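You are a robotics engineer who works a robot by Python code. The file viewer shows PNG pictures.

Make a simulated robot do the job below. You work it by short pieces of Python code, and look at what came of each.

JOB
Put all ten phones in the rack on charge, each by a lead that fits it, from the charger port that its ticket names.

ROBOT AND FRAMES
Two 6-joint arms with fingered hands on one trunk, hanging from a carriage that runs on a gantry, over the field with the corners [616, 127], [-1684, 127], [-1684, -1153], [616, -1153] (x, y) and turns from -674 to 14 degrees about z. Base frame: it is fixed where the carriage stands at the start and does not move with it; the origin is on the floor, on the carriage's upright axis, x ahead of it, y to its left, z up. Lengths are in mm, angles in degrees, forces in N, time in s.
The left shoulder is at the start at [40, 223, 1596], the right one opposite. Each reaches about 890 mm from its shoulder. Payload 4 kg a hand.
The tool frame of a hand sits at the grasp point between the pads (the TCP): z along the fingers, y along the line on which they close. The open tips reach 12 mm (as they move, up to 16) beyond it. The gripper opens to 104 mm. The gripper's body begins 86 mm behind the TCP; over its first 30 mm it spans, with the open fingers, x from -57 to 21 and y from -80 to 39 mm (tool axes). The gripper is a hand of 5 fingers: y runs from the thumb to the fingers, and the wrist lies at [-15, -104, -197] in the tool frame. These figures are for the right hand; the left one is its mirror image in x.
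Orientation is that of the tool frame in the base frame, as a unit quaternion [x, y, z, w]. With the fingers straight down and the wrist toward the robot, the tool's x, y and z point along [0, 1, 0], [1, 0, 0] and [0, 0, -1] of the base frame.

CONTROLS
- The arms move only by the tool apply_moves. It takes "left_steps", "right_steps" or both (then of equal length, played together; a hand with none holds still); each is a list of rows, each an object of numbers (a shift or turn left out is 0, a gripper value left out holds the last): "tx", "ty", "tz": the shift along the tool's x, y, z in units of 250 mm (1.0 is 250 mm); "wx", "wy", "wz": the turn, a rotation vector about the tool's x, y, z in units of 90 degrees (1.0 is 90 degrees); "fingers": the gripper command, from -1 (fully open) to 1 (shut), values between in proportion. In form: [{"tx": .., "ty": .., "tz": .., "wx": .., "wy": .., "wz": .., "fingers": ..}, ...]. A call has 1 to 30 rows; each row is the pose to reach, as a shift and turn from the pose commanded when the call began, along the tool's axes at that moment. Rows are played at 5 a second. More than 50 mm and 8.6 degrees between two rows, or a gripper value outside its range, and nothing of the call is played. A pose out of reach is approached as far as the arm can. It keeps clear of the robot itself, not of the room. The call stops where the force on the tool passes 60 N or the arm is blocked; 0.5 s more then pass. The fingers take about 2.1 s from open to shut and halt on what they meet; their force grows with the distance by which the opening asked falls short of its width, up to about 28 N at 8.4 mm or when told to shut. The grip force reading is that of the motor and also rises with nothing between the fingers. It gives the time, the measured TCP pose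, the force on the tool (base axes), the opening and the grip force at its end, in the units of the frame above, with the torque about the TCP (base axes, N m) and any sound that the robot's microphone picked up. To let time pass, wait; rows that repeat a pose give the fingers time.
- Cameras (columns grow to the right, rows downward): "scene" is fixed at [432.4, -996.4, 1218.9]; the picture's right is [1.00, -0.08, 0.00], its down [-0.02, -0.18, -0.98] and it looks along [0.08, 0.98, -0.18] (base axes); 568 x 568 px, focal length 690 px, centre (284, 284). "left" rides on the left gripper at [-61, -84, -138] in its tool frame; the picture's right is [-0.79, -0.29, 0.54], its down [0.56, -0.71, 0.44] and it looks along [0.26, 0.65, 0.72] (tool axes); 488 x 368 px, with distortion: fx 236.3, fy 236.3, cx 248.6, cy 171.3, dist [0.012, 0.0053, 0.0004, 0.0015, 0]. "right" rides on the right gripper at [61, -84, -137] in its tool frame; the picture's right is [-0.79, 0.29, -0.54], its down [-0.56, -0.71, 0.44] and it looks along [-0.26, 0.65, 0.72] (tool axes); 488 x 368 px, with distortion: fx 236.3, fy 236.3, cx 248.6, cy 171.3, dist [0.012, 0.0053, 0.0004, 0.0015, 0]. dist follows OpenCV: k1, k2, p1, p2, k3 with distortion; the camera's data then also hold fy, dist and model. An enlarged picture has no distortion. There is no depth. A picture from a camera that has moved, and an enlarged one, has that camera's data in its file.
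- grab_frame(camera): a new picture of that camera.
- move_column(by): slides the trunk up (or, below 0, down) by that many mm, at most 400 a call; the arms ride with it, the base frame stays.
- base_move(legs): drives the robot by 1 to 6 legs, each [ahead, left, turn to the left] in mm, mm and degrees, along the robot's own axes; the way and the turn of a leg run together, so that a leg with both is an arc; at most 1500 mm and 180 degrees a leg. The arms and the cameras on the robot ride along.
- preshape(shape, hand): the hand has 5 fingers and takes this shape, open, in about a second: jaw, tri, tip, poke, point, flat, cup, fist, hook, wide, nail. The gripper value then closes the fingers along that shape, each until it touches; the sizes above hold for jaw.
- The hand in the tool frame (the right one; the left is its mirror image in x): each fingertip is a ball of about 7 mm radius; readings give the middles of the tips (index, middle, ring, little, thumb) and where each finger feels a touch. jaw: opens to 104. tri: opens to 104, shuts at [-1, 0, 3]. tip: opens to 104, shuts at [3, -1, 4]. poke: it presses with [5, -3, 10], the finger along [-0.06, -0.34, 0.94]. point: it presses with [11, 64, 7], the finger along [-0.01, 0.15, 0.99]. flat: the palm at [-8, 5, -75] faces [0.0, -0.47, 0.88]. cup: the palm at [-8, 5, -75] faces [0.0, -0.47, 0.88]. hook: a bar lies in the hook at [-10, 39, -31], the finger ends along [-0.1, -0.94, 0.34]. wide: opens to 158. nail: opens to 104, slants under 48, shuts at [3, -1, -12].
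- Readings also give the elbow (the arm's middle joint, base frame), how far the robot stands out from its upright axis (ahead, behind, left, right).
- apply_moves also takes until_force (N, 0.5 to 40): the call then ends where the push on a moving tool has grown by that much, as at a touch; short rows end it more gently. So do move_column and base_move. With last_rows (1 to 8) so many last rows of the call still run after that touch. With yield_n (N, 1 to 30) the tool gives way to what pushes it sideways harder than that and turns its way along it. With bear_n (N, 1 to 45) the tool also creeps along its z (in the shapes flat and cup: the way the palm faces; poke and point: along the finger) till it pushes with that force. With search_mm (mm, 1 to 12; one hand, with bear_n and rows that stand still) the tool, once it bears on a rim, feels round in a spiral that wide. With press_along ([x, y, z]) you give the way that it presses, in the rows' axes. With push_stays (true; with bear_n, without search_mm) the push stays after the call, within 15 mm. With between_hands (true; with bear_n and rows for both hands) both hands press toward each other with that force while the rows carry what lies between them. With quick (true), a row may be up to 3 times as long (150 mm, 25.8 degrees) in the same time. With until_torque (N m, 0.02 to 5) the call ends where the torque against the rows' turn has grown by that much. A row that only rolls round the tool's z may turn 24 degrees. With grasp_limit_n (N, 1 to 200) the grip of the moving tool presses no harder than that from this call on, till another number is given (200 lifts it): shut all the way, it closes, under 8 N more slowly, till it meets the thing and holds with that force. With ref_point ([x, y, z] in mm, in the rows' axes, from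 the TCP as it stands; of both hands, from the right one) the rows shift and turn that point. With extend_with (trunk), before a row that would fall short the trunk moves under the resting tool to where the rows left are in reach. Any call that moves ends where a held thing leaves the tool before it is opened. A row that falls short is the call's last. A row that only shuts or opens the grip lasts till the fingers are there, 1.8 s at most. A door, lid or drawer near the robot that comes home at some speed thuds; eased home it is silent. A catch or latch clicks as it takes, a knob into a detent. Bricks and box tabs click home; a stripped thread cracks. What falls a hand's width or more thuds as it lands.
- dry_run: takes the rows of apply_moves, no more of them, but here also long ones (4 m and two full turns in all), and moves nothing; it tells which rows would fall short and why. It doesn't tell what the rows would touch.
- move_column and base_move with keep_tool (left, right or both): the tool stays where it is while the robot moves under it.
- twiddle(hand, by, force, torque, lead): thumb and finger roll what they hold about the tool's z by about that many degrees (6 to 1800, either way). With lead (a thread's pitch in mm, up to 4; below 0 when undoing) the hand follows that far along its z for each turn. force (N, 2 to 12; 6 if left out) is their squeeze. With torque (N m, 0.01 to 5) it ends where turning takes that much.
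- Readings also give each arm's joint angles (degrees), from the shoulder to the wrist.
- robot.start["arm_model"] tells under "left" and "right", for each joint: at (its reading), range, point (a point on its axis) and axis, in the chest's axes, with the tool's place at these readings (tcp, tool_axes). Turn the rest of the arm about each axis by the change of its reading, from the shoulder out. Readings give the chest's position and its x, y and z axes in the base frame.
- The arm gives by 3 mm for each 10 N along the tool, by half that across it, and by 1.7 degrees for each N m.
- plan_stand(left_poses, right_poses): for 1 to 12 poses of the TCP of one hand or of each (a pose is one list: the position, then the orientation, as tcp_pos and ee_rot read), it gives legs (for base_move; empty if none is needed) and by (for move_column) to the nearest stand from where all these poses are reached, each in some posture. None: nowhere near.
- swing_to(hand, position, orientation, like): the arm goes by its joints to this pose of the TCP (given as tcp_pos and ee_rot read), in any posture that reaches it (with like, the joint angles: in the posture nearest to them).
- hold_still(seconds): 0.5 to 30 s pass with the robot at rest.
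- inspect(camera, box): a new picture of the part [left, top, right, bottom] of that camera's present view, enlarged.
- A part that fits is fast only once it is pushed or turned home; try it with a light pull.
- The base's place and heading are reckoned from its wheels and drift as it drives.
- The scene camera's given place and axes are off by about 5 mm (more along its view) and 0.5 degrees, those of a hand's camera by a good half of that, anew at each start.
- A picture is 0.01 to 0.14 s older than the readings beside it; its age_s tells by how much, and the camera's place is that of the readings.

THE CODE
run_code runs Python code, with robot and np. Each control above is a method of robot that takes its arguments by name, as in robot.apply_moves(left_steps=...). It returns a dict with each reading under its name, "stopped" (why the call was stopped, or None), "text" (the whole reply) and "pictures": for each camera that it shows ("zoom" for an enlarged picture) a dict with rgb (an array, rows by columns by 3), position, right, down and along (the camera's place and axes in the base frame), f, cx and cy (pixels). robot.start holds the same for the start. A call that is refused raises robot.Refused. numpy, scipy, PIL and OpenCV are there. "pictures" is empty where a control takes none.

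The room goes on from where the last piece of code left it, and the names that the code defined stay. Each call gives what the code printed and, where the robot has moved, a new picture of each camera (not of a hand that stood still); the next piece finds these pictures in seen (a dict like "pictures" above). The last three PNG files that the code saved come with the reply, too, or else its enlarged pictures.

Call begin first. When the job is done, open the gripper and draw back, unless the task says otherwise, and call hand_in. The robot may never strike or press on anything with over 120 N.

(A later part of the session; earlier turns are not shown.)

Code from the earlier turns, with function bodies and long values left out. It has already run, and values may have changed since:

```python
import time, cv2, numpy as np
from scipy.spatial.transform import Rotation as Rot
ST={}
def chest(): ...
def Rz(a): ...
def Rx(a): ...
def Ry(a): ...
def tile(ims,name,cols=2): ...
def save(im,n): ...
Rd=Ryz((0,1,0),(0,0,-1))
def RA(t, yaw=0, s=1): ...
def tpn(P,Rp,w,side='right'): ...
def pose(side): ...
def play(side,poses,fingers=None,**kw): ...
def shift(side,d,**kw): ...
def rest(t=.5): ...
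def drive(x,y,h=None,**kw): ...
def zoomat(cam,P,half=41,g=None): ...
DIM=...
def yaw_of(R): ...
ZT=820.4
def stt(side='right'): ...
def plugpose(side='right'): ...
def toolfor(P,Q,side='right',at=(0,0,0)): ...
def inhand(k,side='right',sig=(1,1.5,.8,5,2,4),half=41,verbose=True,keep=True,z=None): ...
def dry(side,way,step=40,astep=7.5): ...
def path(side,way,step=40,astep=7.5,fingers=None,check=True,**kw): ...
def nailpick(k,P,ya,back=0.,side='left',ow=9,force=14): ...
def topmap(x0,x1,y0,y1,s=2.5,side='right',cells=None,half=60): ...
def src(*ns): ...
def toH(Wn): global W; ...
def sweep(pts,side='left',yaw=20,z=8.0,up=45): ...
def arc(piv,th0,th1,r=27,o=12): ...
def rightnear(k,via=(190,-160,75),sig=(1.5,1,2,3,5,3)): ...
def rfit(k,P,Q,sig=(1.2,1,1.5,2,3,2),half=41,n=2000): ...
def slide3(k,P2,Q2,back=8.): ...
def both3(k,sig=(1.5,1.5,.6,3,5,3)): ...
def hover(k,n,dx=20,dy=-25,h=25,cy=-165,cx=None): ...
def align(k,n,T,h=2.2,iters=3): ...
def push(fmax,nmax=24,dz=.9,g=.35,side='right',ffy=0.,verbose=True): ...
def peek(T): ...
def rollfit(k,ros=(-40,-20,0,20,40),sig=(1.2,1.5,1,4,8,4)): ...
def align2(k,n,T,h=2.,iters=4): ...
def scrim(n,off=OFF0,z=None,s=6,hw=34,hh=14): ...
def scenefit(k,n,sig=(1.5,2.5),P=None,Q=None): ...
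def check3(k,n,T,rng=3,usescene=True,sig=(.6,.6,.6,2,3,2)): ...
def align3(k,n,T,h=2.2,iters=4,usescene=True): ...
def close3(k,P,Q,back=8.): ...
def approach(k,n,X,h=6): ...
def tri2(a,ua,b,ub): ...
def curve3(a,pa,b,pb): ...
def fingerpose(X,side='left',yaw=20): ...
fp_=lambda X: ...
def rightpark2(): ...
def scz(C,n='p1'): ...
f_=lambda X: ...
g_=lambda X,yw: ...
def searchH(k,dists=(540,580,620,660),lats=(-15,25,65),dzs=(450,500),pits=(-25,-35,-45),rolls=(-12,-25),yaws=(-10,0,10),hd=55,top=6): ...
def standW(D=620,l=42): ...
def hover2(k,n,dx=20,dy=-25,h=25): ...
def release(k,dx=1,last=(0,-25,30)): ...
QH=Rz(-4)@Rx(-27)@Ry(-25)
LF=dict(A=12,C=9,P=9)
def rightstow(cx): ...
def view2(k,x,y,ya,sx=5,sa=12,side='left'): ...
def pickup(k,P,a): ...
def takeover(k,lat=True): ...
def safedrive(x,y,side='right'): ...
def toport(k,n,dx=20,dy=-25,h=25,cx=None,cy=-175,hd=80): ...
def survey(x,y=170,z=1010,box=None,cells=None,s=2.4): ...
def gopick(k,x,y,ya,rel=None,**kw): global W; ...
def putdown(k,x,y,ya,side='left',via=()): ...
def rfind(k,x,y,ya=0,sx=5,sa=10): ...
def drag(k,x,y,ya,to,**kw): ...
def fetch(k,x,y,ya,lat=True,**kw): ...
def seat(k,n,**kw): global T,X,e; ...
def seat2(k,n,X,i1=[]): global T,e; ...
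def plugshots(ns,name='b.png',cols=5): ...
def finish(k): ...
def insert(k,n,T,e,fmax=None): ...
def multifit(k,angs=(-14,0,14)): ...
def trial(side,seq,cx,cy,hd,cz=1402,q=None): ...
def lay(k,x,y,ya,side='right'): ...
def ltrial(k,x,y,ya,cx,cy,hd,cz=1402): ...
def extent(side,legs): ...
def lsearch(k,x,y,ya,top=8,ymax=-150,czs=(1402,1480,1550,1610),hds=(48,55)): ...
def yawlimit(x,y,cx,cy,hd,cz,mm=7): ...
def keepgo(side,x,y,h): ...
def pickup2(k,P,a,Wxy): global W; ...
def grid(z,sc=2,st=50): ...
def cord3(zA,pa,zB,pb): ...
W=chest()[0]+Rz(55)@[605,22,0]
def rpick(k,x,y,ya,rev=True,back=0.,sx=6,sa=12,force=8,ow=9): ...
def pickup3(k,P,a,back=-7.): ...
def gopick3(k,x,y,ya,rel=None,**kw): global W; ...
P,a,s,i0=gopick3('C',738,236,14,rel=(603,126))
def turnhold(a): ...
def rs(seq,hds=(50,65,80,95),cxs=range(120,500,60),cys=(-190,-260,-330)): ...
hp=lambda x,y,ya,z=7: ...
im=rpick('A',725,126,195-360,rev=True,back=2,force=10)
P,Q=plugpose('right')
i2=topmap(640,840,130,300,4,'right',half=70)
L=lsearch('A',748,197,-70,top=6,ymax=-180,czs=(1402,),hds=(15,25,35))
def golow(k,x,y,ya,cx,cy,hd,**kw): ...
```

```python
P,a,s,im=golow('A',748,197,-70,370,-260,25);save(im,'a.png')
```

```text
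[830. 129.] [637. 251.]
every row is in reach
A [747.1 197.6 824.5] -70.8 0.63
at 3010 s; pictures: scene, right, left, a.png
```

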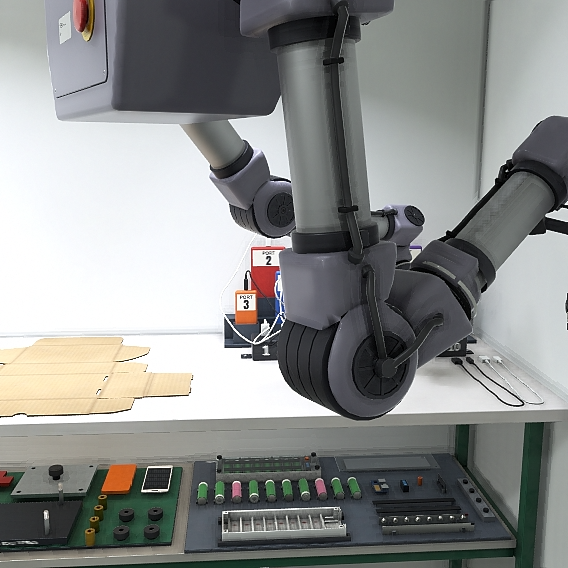

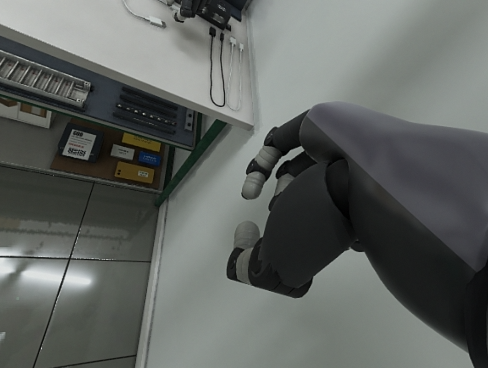

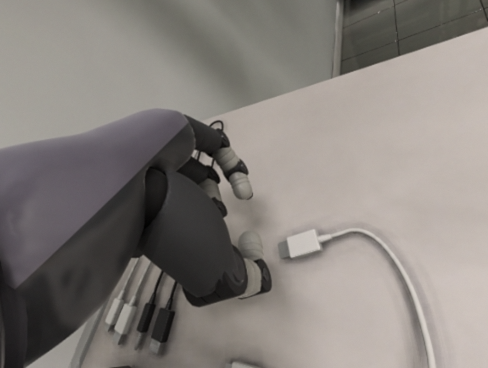

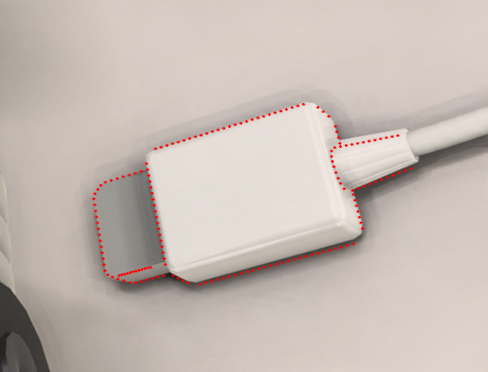

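```python
def pickup2(k,P,a,Wxy,back=-7.2):
    global W
    nailpick(k,P,a,back=back,force=LF[k])
    P,Q=plugpose('left');W=np.array([Wxy[0],Wxy[1],chest()[0][2]-460]);hd=yaw_of(chest()[1])
    path('left',[toolfor(P+[0,-5,35],Q,'left'),toolfor(W+[0,0,-20],Rz(-14)@Rx(-12)@Ry(-10),'left')],step=25)
    c=W-Rz(55)@[605,22,0];keepgo('left',c[0],c[1],55)
    W=chest()[0]+Rz(55)@[605,22,0];W[2]=chest()[0][2]-460
    path('left',[toolfor(W,QH,'left')],step=25);rest();stt('left')
    z,im=inhand(k,'left',sig=(1,1.5,.8,5,1.2,4));return z['score'],im
s,i1=pickup2('A',P,a,(780,155));save(i1,'a.png')
```

```text
F [0.0, 0.1, 1.4] w 24.5 gf 0.1 touch ----t tipz [826.9, 828.0]
F [0.8, 0.0, 2.1] w 11.5 gf 5.1 touch i---t tipz [827.2, 827.8]
F [-0.1, 0.4, -0.9] w 9.7 gf 11.9 touch i---t tipz [843.3, 843.8]
margin 13 tool moved 3.3
F [0.2, -1.3, -0.9] w 9.8 gf 12.2 touch i---t tipz [948.8, 938.7]
fit 0.46 moved [-0.56 -1.23 -1.41 -1.65  0.61 -0.34] sd [0.2 0.2 0.4 0.4 0.9 0.2] tips in plug [13.1  7.9  4.9] [-12.6   9.1   4.9]
at 3030 s; pictures: scene, right, left, a.png
```

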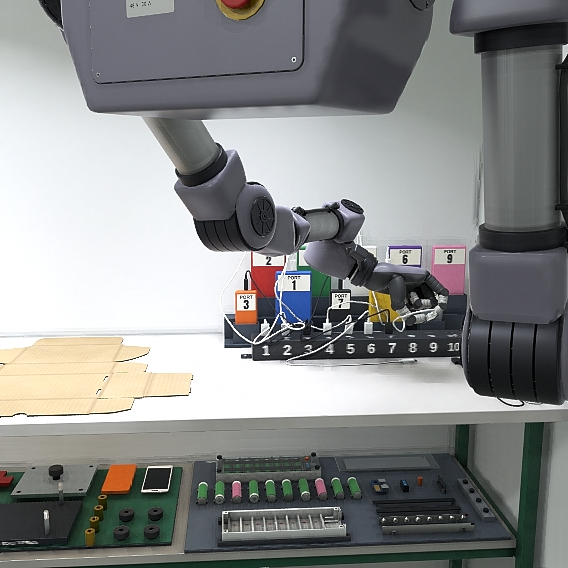

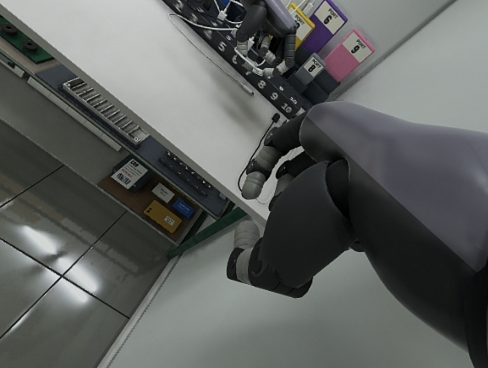

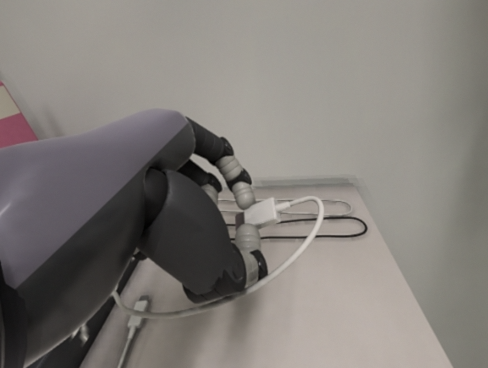

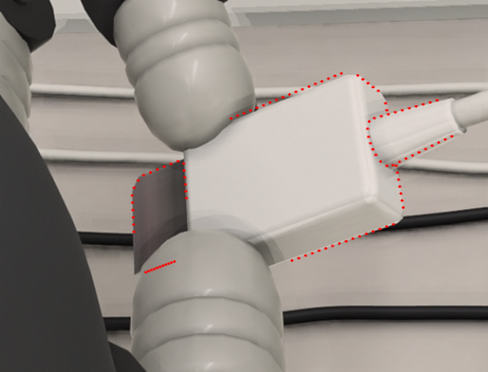

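```python
ims=takeover('A',True);tile(ims,'a.png',3)
```

```text
R 0.66 [-0.11  0.11 -0.14  1.54  0.74  0.1 ] rtips [[41.4, -22.5, 19.9], [38.5, -22.7, -12.8]]
R 0.67 [-0.24  0.98  1.94 -0.36 -0.26 -1.47] rtips [[1.9, -9.5, 13.5], [-1.6, -8.7, -19.1]]
F [-0.6, 0.5, 0.7] w 2.5 gf 19.5 touch i---t tipz [954.9, 941.5]
[[-0.8, -8.7, 7.8], [0.9, -8.9, -9.7]]
L 0.65 [ 0.22 -0.75 -0.44 -1.6   0.03  1.77] R 0.66 [ 0.95  0.33  0.51  0.71 -0.79 -0.62] rtips [[-1.8, -8.3, 8.5], [1.1, -8.6, -9.9]]
at 3044 s; pictures: scene, right, left, a.png
```

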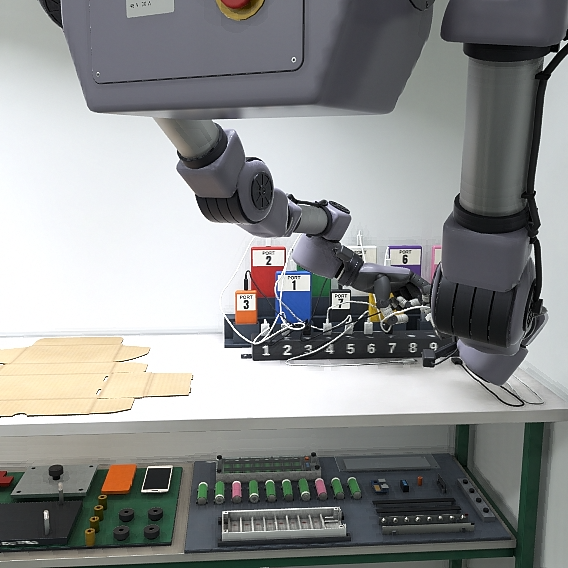

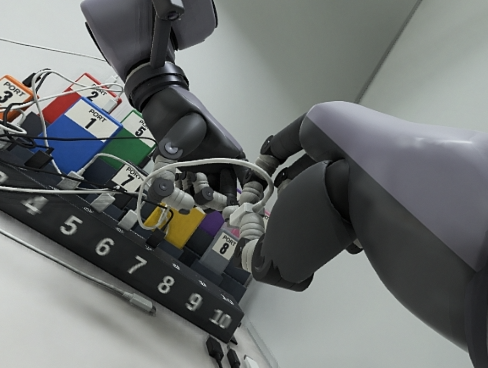

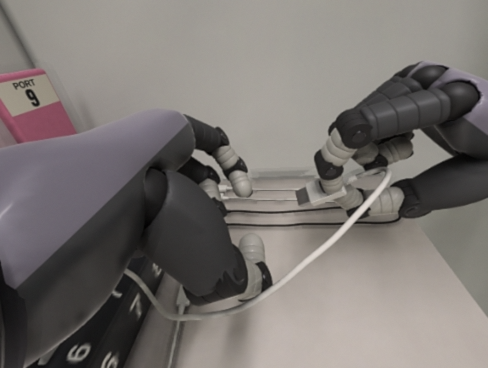

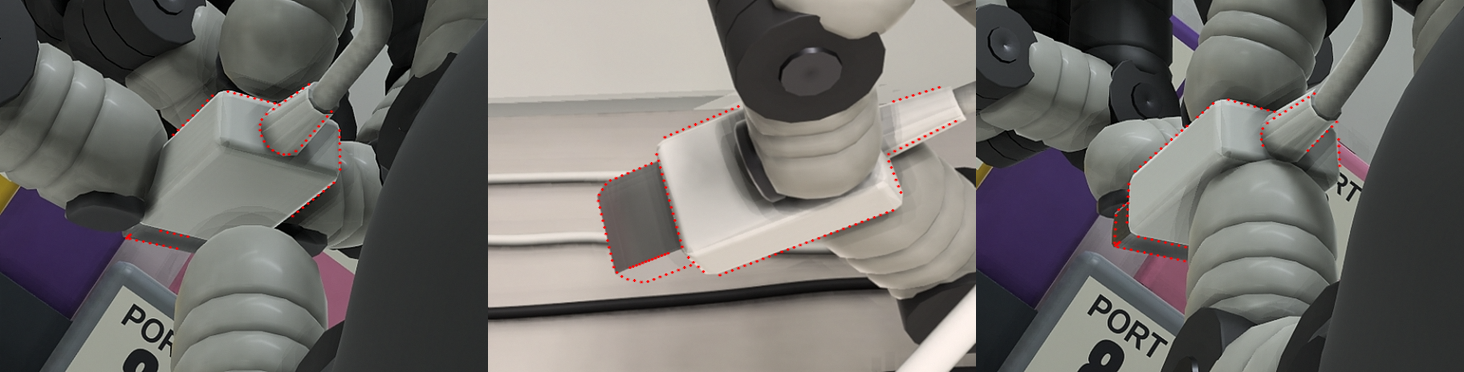

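```python
r=shift('left',[5,-5,75],step=8,until_force=3);print(r['stopped']);stt('right')
z,im=inhand('A',sig=(.7,.7,.7,3,3,2));save(im,'a.png')
```

```text
None
F [-0.1, 0.6, -0.2] w 2.1 gf 20.8 touch i---t tipz [954.8, 941.1]
fit 0.68 moved [ 0.06  0.61  0.25 -0.49  1.93  0.23] sd [0.2 0.5 0.3 0.2 0.8 0.3] tips in plug [-2.1 -8.9  8.1] [-0.5 -8.6 -9.4]
at 3047 s; pictures: scene, left, a.png
```

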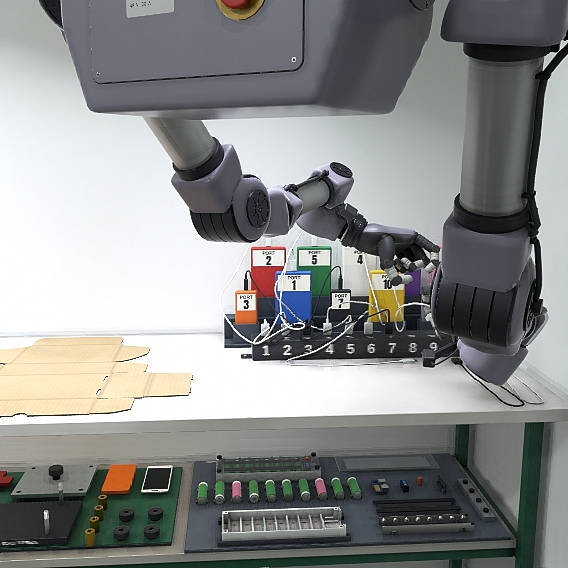

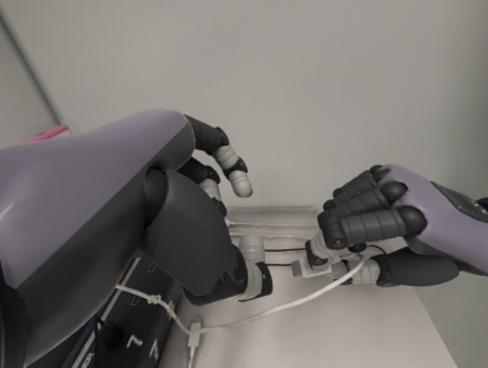

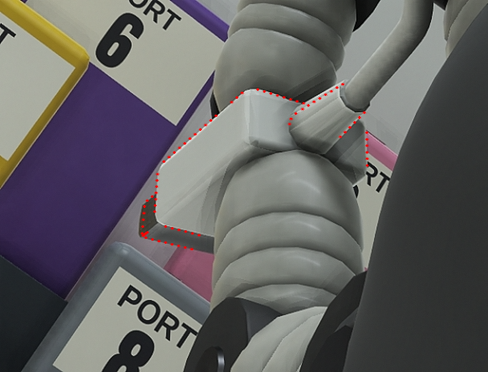

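```python
X,s,i1=toport('A','p10',dx=14,cx=520)
tile(i1,'a.png',2)
```

```text
F [-0.6, 0.1, 0.6] w 2.4 gf 20.4 touch i---t tipz [916.1, 916.5]
fit 0.66 moved [-0.19  0.69  0.3  -1.08 -0.83  1.14] sd [0.2 0.5 0.3 0.3 0.8 0.4] tips in plug [-2.  -9.7  7.7] [-1.1 -9.8 -9.9]
[879.8  351.52 861.7 ] 0.83 [0.15 0.15 0.  ] [10.7, 2.1, 0.0, 89.0, 2.3, -59.5, 6.8]
at 3070 s; pictures: scene, right, left, a.png
```

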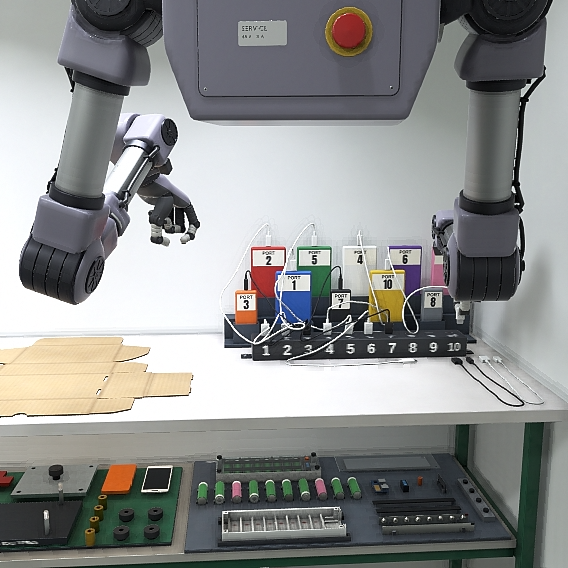

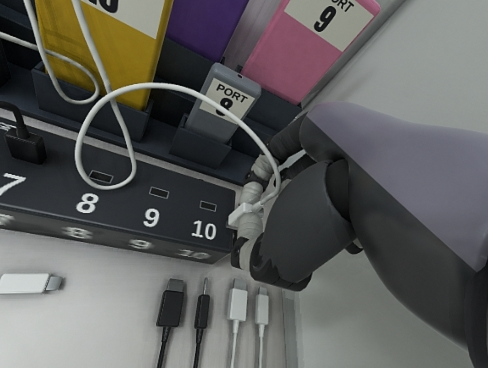

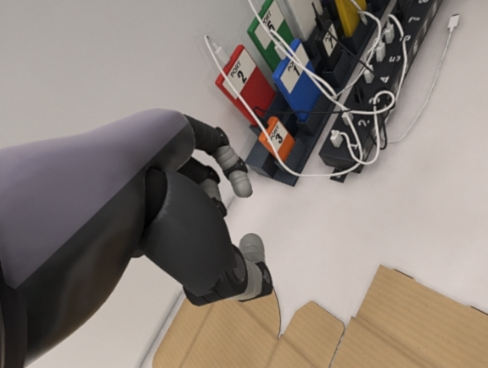

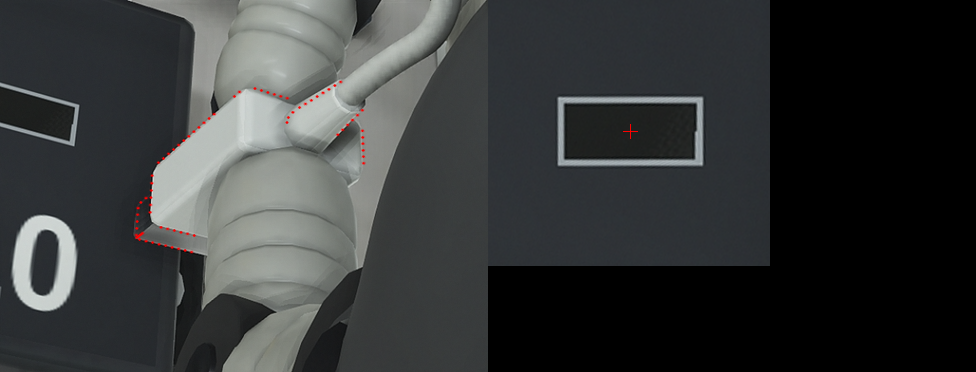

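```python
s,im=multifit('A',(-8,0,8))
T,e,ims=approach('A','p10',X,h=8);tile([im]+ims,'a.png',3)
```

```text
multi 0.7 [0.4 0.6 0.5] [-0.7 -0.6  0.8] [ -2.5 -10.4   7. ] [ -1.7 -10.3 -10.5]
scene 0.82 dx -0.6 h 10.3 est h 8.2 tilt y 0.4
  hand: plug 0.71 rim 1.21 vis 0.77 T-PT [ 1.2  0.9 -2.1] e [-0.9 -1.2 10.3] tilt [-0.4  0.1  0.7]
scene 0.71 dx 0.1 h 1.9 est h -0.4 tilt y 0.4
  hand: plug 0.75 rim 0.97 vis 0.50 T-PT [ 1.1  0.9 -2.2] e [ 0.1 -0.1  1.9] tilt [ 0.3  0.4 -0.9]
at 3075 s; pictures: scene, right, a.png
```

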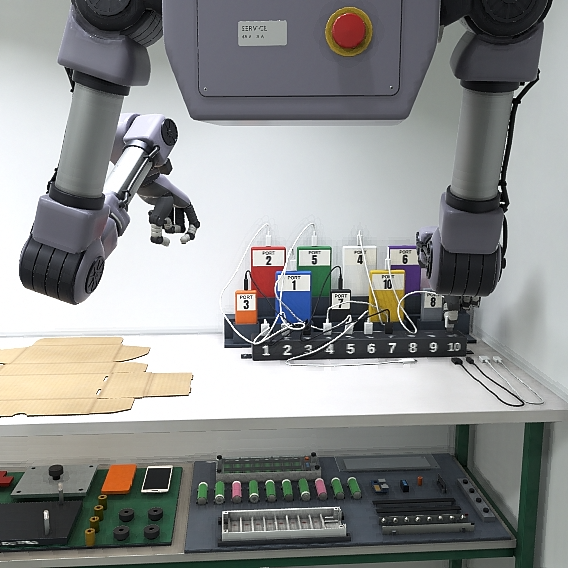

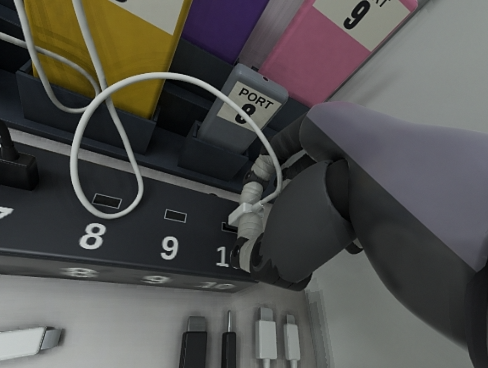

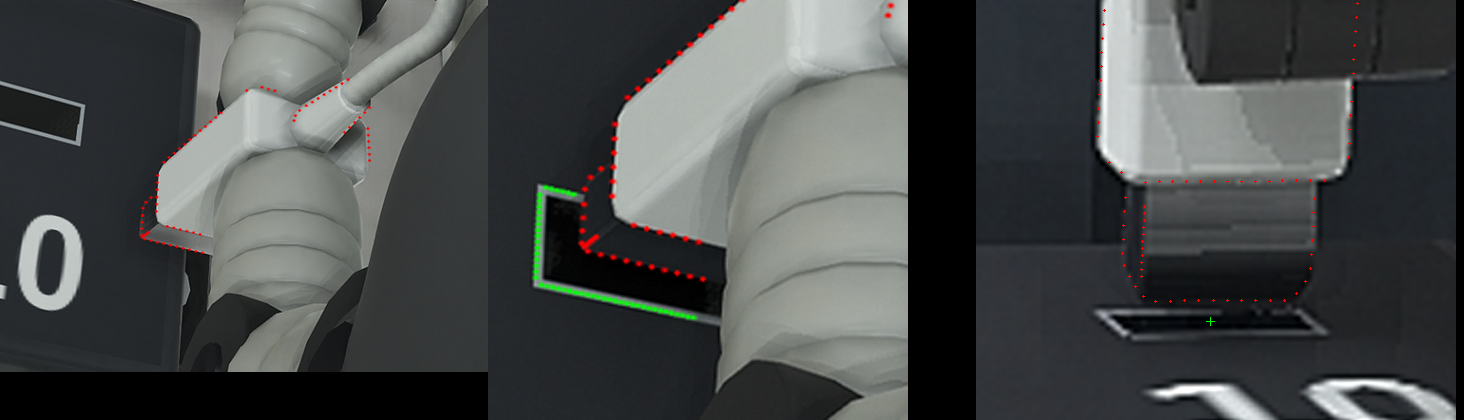

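```python
ok,i2=insert('A','p10',T,e);tile(i2,'a.png',2);print(ok)
```

```text
scene 0.53 dx 0.6 h -2.6 est h -9.6 tilt y -0.8
   >> heard: snap
0.9/0.0:(-0,0,6.4) 1.8/0.6:(-2,-1,6.2) 2.7/1.4:(0,0,8.6) 3.6/1.5:(-0,-0,8.9) 4.5/1.2:(0,-2,11.3) 5.4/1.3:(-1,-1,11.3) 6.3/1.6:(-1,-1,13.7) 7.2/2.8:(-2,-2,13.5) 8.1/2.8:(-0,-1,13.4) 9.0/3.0:(-2,-2,14.6) 9.9/6.9:(-1,2,10.1) | lat [-1.8 -2.4] gf 19.7
True
at 3092 s; pictures: scene, right, a.png
```

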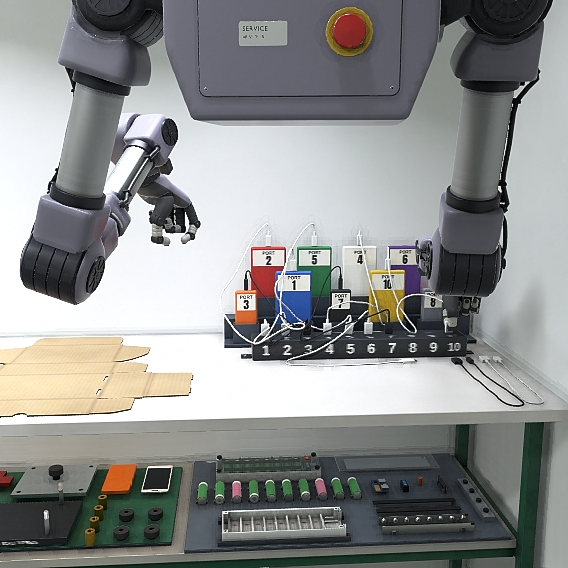

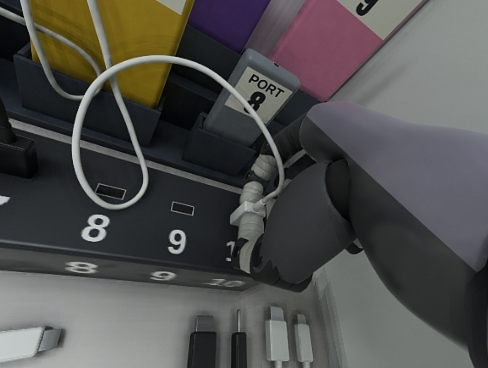

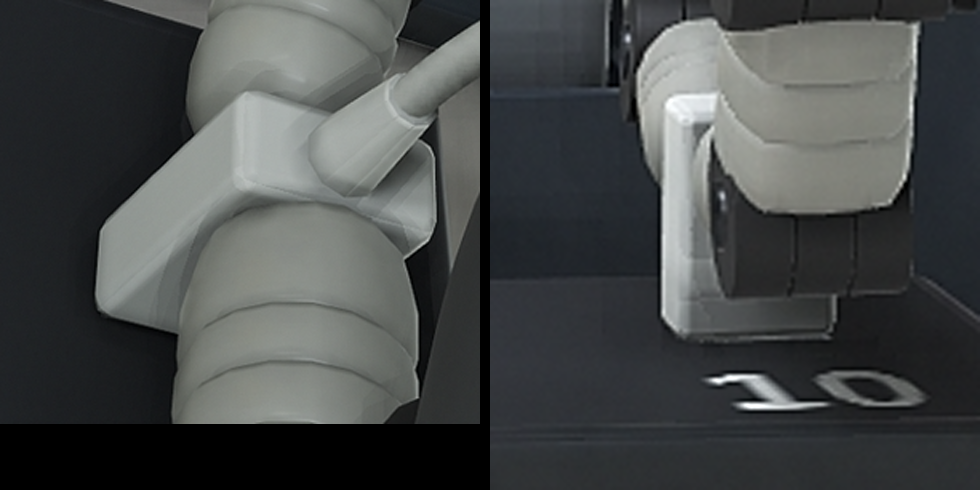

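```python
release('A',dx=1,last=(2,-25,25))
r=shift('right',[0,-80,25],step=10,until_force=3);print(r['stopped'])
path('right',[(np.array([880,190,990.]),Rd)]);rest()
z1=zoomat('right',np.array([810,370,910.]),100);z2=zoomat('scene',np.array([810,370,920.]),70)
tile([z1['rgb'],z2['rgb']],'b.png',2)
im=topmap(640,980,130,345,2.8,'right',half=70);save(im,'a.png')
```

```text
F [0.5, 3.9, 3.3] w 3.2 gf 19.9 touch i---t tipz [876.1, 877.0]
F [-0.5, 0.5, -1.1] w 16.8 gf 0.0 touch None tipz [923.0, 920.0]
None
at 3106 s; pictures: scene, right, b.png, a.png
```

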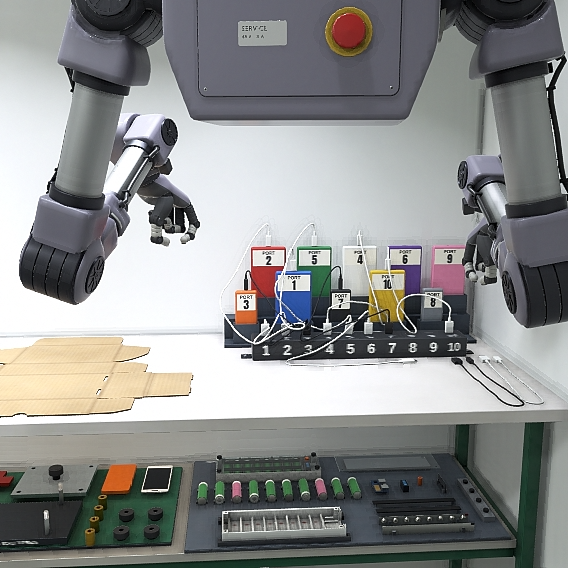

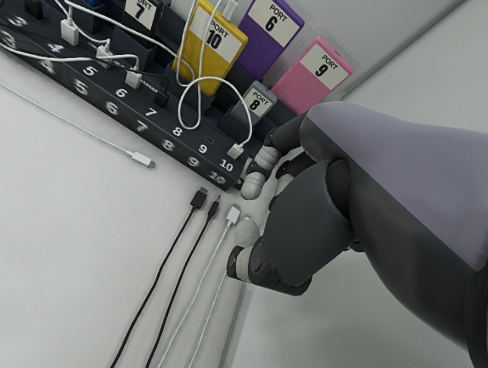

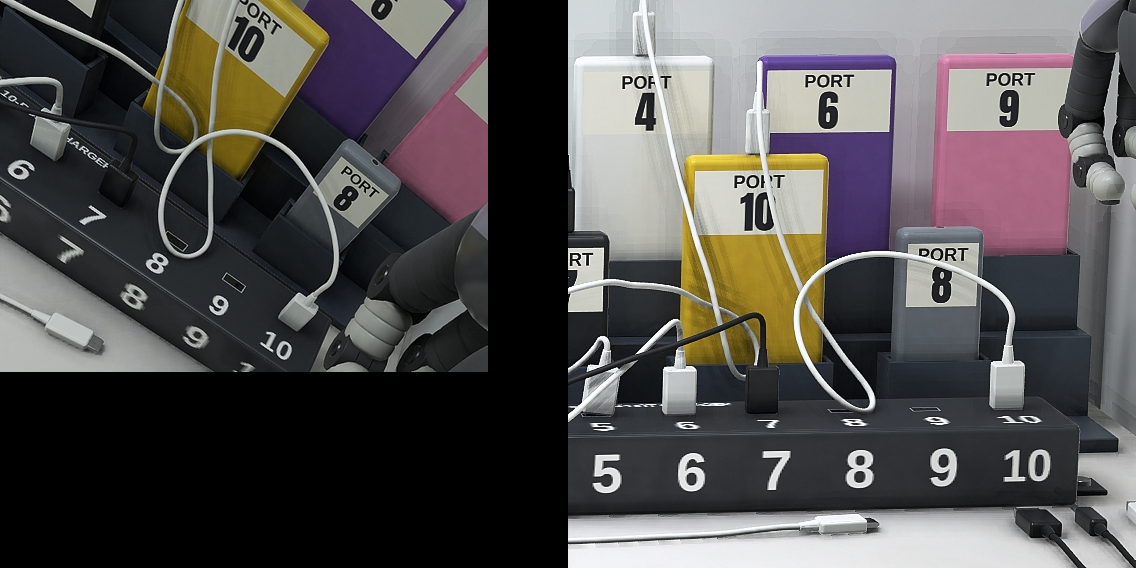

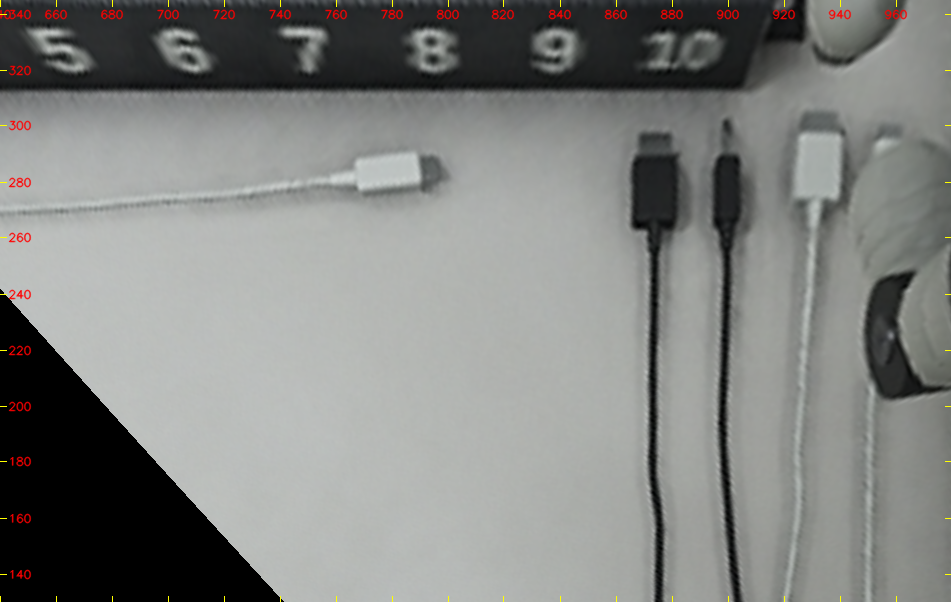

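```python
path('right',[(np.array([880,150,950.]),Rd)])
drive(400,-185,80)
i1=drag('C',778,284,-84,[(778,250),(772,215)])
P,a,s,im=rfind('C',772,215,-98,sx=14,sa=14);save(im,'a.png')
```

```text
C [777.9 283.1 823.7] -83.1 0.75
F [-0.6, 0.1, 1.0] w 0.1 gf 0.1 touch i---- tipz [832.9, 859.6]
F [0.0, -0.5, -0.1] w 96.0 gf 0.0 touch None tipz [832.2, 858.0]
C [778.4 250.8 823.7] -86.3 0.65
at 3125 s; pictures: scene, right, left, a.png
```

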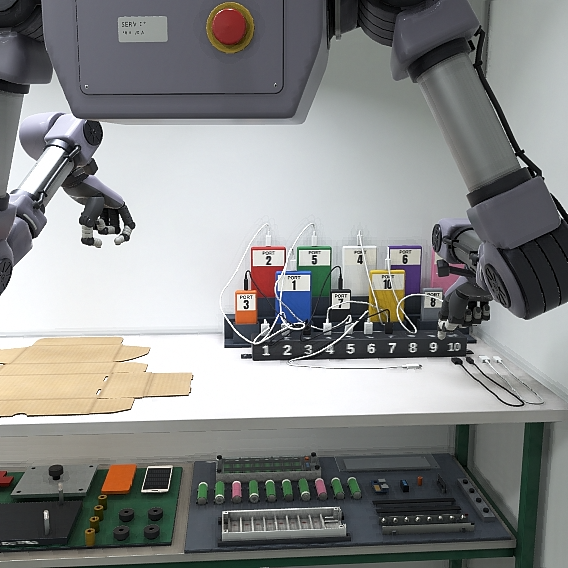

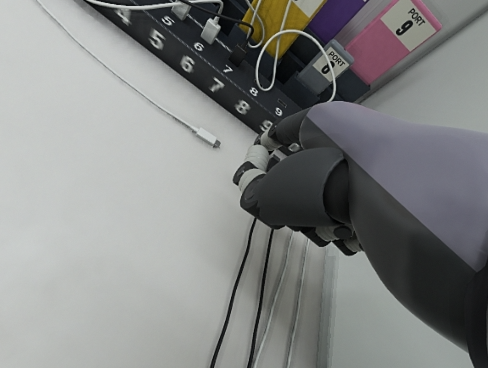

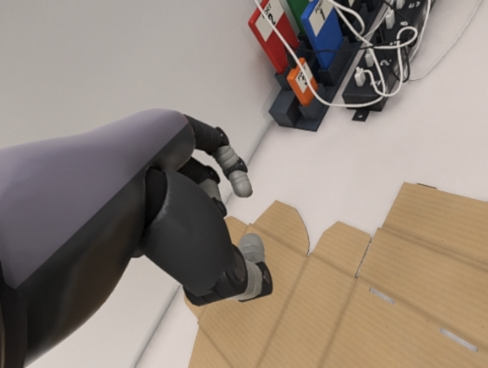

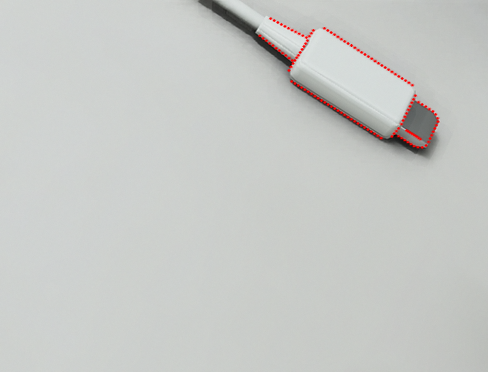

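```python
shift('right',[-30,-40,20])
im=rpick('C',778,251,-86,rev=True,back=1,force=8)
P,Q=plugpose('right')
path('right',[toolfor(P+[0,-8,10],Q,'right'),toolfor(np.array([765,205,ZT+32]),Rz(125),'right'),toolfor(np.array([740,190,ZT+32]),Rz(160),'right'),toolfor(np.array([720,190,ZT+25]),Rz(185),'right')],step=15,astep=6);stt('right')
lay('C',720,190,185)
path('right',[(np.array([760,130,940.]),RA(0,130)),(np.array([785,130,1000.]),Rd)]);rest()
i2=topmap(520,900,15,345,2.4,'right',half=70);save(i2,'a.png')
```

```text
C [779.3 250.8 823.7] -87.5 0.65
F [-1.0, -0.9, 1.2] w 19.4 gf 0.0 touch ----t tipz [829.4, 829.2]
F [-1.3, -0.9, 4.3] w 7.3 gf 4.6 touch i---t tipz [826.8, 827.7]
F [-0.1, 0.0, -0.5] w 4.9 gf 8.1 touch i---t tipz [842.1, 842.3]
F [0.5, 0.9, 0.4] w 5.2 gf 8.0 touch i---t tipz [848.0, 848.1]
F [-0.1, -0.1, 1.0] w 5.6 gf 8.3 touch i---t tipz [826.6, 828.2]
at 3154 s; pictures: scene, right, a.png
```

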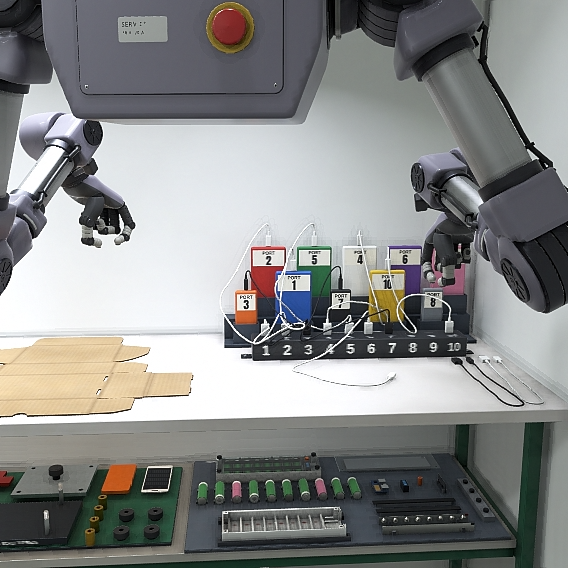

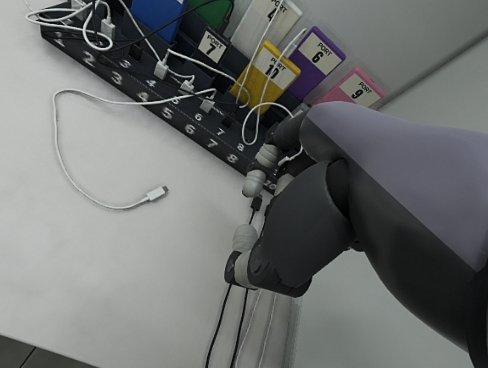

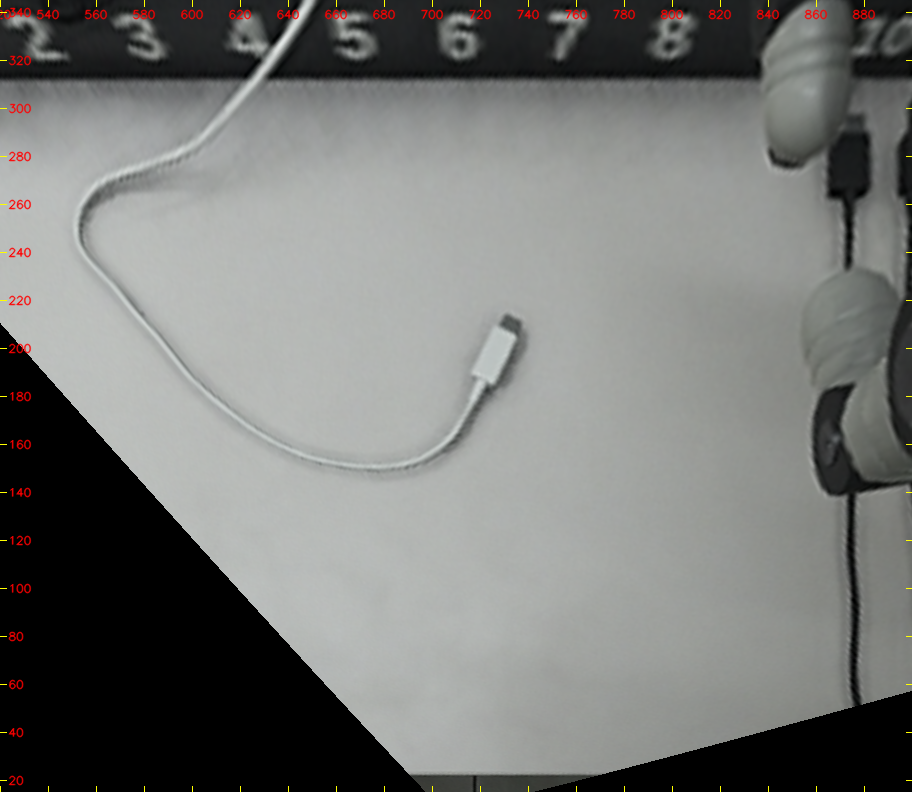

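```python
for rel in[(600,100),(610,80),(620,100),(630,80),(640,100),(600,60)]:
    c=np.array([726,197,0])-Rz(55)@[rel[0],rel[1],0];m,ey,q=ltrial('C',726,197,-27,c[0],c[1],55);print(rel,c.round(),round(m),q.round())
```

```text
(600, 100) [ 464. -352.    0.] -1 [ 51.  -5.   0.  12.  41. -53. -86.]
(610, 80) [ 442. -349.    0.] -1 [ 57.  -8.   0.   9.  38. -53. -81.]
(620, 100) [ 452. -368.    0.] -1 [ 51.  -6.   0.  22.  36. -59. -77.]
(630, 80) [ 430. -365.    0.] -1 [ 57.  -8.   0.  11.  36. -54. -78.]
(640, 100) [ 441. -385.    0.] -1 [ 57.  -6.   0.  13.  37. -56. -78.]
(600, 60) [ 431. -329.    0.] -1 [ 43.  -9.   0.  28.  33. -56. -77.]
at 3154 s; pictures: none, as the robot has not moved
```

```python
for hd in(55,48):
  for rel in[(560,100),(540,110),(520,120),(540,80),(560,60),(520,90),(500,100)]:
    c=np.array([726,197,0])-Rz(hd)@[rel[0],rel[1],0];m,ey,q=ltrial('C',726,197,-27,c[0],c[1],hd);print(hd,rel,c.round(),round(m),q.round())
```

```text
55 (560, 100) [ 487. -319.    0.] 10 [ 27.  -7.   0.  68.  29. -79. -67.]
55 (540, 110) [ 506. -308.    0.] 11 [ 23.  -7.   0.  74.  30. -81. -66.]
55 (520, 120) [ 526. -298.    0.] 12 [ 19.  -6.   0.  80.  30. -83. -66.]
55 (540, 80) [ 482. -291.    0.] 6 [ 23. -10.   0.  73.  26. -80. -66.]
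55 (560, 60) [ 454. -296.    0.] 4 [ 27. -12.   0.  66.  25. -77. -66.]
55 (520, 90) [ 501. -281.    0.] 6 [ 19. -10.   0.  79.  26. -82. -65.]
55 (500, 100) [ 521. -270.    0.] 7 [ 16.  -9.   0.  84.  27. -84. -65.]
48 (560, 100) [ 426. -286.    0.] 9 [ 24.  -8.   0.  71.  26. -76. -60.]
48 (540, 110) [ 446. -278.    0.] 9 [ 20.  -8.   0.  77.  27. -78. -60.]
48 (520, 120) [ 467. -270.    0.] 10 [ 17.  -7.   0.  83.  27. -80. -60.]
48 (540, 80) [ 424. -258.    0.] 4 [ 21. -11.   0.  76.  23. -77. -60.]
48 (560, 60) [ 396. -259.    0.] 3 [ 25. -13.   0.  69.  22. -73. -59.]
48 (520, 90) [ 445. -250.    0.] 5 [ 17. -11.   0.  82.  23. -79. -60.]
48 (500, 100) [ 466. -241.    0.] 5 [ 13. -10.   0.  87.  24. -81. -60.]
at 3154 s; pictures: none, as the robot has not moved
```

```python
def gopick3(k,x,y,ya,rel=None,**kw):
    global W
    rel=rel or (600-.3*max(ya,0),100+2.8*max(ya,0));w=DIM[k]['w']
    c=np.array([x,y,0])-Rz(55)@[rel[0],rel[1],0];assert c[0]<497,c
    rightstow(max(c[0],chest()[0][0]-130));drive(c[0],c[1],55)
    W=chest()[0]+Rz(55)@[605,22,0];W[2]=chest()[0][2]-460
    pre=[tpn(np.array([x-100,y-60,ZT+140]),RA(0,max(min(ya,10)-22,-25)),w,'left'),tpn(np.array([x-20,y-10,ZT+90]),RA(0,max(min(ya,15)-14,-27)),w,'left')]
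    way=pre+[tpn(np.array([x,y,ZT+52])+Rz(ya)@[12,18,0],RA(0,ya),w,'left'),tpn((x,y+7,ZT+34),RA(0,ya),w,'left'),tpn((x,y+7,ZT+5),RA(0,ya),w,'left'),tpn((x,y-5,ZT+68),RA(0,ya),w,'left')]
    t=dry('left',way)['text'].split('\n')[0][:200];print(t)
    assert 'every row' in t
    path('left',pre)
    return view2(k,x,y,ya,**kw)
P,a,s,i0=gopick3('C',726,197,-27,rel=(568,105));save(i0,'a.png');print(W)
```

```text
Traceback (most recent call last):
  File "code327", line 13, in <module>
    P,a,s,i0=gopick3('C',726,197,-27,rel=(568,105));save(i0,'a.png');print(W)
             ~~~~~~~^^^^^^^^^^^^^^^^^^^^^^^^^^^^^^^
  File "code327", line 5, in gopick3
    rightstow(max(c[0],chest()[0][0]-130));drive(c[0],c[1],55)
    ~~~~~~~~~^^^^^^^^^^^^^^^^^^^^^^^^^^^^^
  File "code208", line 6, in rightstow
    fing('right',opening(18))
    ~~~~^^^^^^^^^^^^^^^^^^^^^
TypeError: 'tuple' object is not callable
at 3154 s; pictures: none, as the robot has not moved
```

```python
import types,dis,gc
def names(c): return set(c.co_names)|set().union(*[names(x) for x in c.co_consts if isinstance(x,types.CodeType)]) if c else set()
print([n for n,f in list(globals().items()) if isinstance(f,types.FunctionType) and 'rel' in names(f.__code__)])
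print([(f,f.__code__.co_filename) for f in gc.get_objects() if isinstance(f,types.FunctionType) and f.__name__=='rel'])
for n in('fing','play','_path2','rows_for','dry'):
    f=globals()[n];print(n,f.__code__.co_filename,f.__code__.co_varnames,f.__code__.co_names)
```

```text
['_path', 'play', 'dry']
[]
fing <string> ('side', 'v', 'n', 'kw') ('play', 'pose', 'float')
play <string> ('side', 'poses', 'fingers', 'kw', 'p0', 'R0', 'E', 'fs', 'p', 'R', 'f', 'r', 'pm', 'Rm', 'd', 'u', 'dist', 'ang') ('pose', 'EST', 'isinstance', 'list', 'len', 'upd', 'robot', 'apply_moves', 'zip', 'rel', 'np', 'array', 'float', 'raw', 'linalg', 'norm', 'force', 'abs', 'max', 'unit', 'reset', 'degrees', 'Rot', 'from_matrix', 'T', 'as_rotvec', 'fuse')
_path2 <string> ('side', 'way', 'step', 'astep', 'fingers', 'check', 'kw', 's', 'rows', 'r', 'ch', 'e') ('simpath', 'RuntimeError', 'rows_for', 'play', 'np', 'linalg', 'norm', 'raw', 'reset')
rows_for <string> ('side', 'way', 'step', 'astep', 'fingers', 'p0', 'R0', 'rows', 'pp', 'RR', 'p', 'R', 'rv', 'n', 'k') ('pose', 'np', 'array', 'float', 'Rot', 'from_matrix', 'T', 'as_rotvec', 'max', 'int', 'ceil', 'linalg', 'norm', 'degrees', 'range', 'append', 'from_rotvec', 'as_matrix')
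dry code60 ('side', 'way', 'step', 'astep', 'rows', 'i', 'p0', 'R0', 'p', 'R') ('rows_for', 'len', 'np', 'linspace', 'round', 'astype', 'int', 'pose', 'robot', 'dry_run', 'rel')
at 3154 s; pictures: none, as the robot has not moved
```

```python
def around(f,name,n=14):
    ins=list(dis.get_instructions(f))
    for i,x in enumerate(ins):
        if x.argval==name: print(f.__name__,[(y.opname,y.argval) for y in ins[max(0,i-4):i+n]],'\n')
for n in('dry','play','_path'): around(globals()[n],'rel')
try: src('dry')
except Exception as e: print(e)
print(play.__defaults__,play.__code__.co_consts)
```

```text
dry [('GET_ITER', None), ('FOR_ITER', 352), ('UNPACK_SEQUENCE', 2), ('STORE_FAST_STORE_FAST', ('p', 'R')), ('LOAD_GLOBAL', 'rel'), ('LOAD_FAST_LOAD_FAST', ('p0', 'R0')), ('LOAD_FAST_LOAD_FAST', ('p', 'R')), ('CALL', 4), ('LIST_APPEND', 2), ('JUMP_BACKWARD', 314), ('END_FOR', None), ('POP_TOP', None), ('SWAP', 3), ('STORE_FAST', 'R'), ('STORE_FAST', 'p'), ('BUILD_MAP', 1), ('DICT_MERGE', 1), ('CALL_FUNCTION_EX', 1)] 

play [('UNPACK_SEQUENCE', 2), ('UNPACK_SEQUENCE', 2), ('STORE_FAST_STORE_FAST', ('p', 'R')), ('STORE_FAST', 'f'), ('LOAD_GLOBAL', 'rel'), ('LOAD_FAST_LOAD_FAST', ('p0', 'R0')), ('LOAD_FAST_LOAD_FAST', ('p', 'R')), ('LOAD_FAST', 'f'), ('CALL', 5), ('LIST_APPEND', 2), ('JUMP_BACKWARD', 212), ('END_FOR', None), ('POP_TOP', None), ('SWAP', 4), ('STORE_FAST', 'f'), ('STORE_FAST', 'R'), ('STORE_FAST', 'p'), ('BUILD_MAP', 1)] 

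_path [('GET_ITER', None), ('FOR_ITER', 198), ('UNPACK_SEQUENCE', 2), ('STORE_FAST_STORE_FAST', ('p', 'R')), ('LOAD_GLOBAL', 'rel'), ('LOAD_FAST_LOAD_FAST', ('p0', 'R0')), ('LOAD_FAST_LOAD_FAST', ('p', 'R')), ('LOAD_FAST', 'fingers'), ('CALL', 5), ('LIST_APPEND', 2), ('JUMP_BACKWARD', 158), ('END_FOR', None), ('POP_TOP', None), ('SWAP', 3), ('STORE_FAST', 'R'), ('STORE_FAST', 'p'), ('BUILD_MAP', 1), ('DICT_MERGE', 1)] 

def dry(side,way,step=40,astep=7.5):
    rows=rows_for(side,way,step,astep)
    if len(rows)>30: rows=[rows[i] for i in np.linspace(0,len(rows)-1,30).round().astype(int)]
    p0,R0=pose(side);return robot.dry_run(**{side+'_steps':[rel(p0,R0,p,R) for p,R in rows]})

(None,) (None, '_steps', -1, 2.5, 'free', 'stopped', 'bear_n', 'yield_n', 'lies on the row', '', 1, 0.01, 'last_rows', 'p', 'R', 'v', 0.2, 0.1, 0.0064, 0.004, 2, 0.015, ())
at 3154 s; pictures: none, as the robot has not moved
```

```python
def rel(p0,R0,p,R,f=None):
    t=R0.T@(np.array(p,float)-p0)/250;w=np.degrees(Rot.from_matrix(R0.T@R).as_rotvec())/90
    d=dict(tx=float(t[0]),ty=float(t[1]),tz=float(t[2]),wx=float(w[0]),wy=float(w[1]),wz=float(w[2]))
    if f is not None: d['fingers']=float(f)
    return d
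p,R=pose('right');tgt=(p+[-20,15,-10],Rz(8)@Rx(4)@R);path('right',[tgt]);rest()
p1=np.array(ST['right_tcp_pos']);R1=Rot.from_quat(ST['right_ee_rot']).as_matrix()
print((p1-tgt[0]).round(1),np.degrees(Rot.from_matrix(R1@tgt[1].T).as_rotvec()).round(1))
path('right',[(p,R)])
```

```text
[-0.6 -0.2  0.2] [-0.1  0.1 -0. ]
at 3157 s; pictures: scene
```

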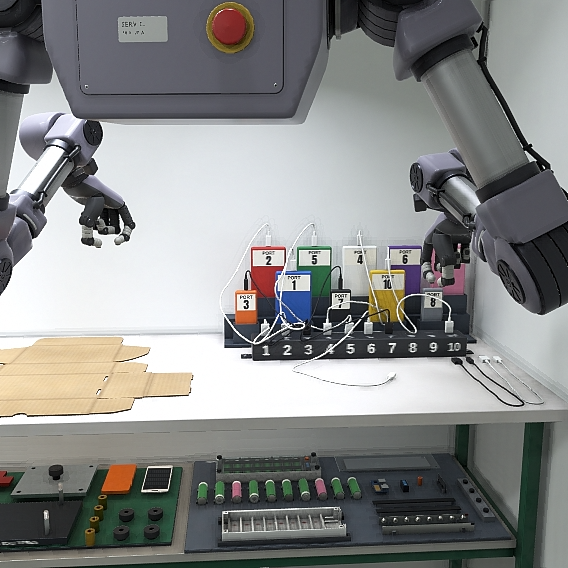

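```python
P,a,s,i0=gopick3('C',726,197,-27,rel=(568,105));save(i0,'a.png');print(W)
```

```text
every row is in reach
C [724.7 196.8 823.6] -26.4 0.68
[814.99 180.41 942.8 ]
at 3168 s; pictures: scene, right, left, a.png
```

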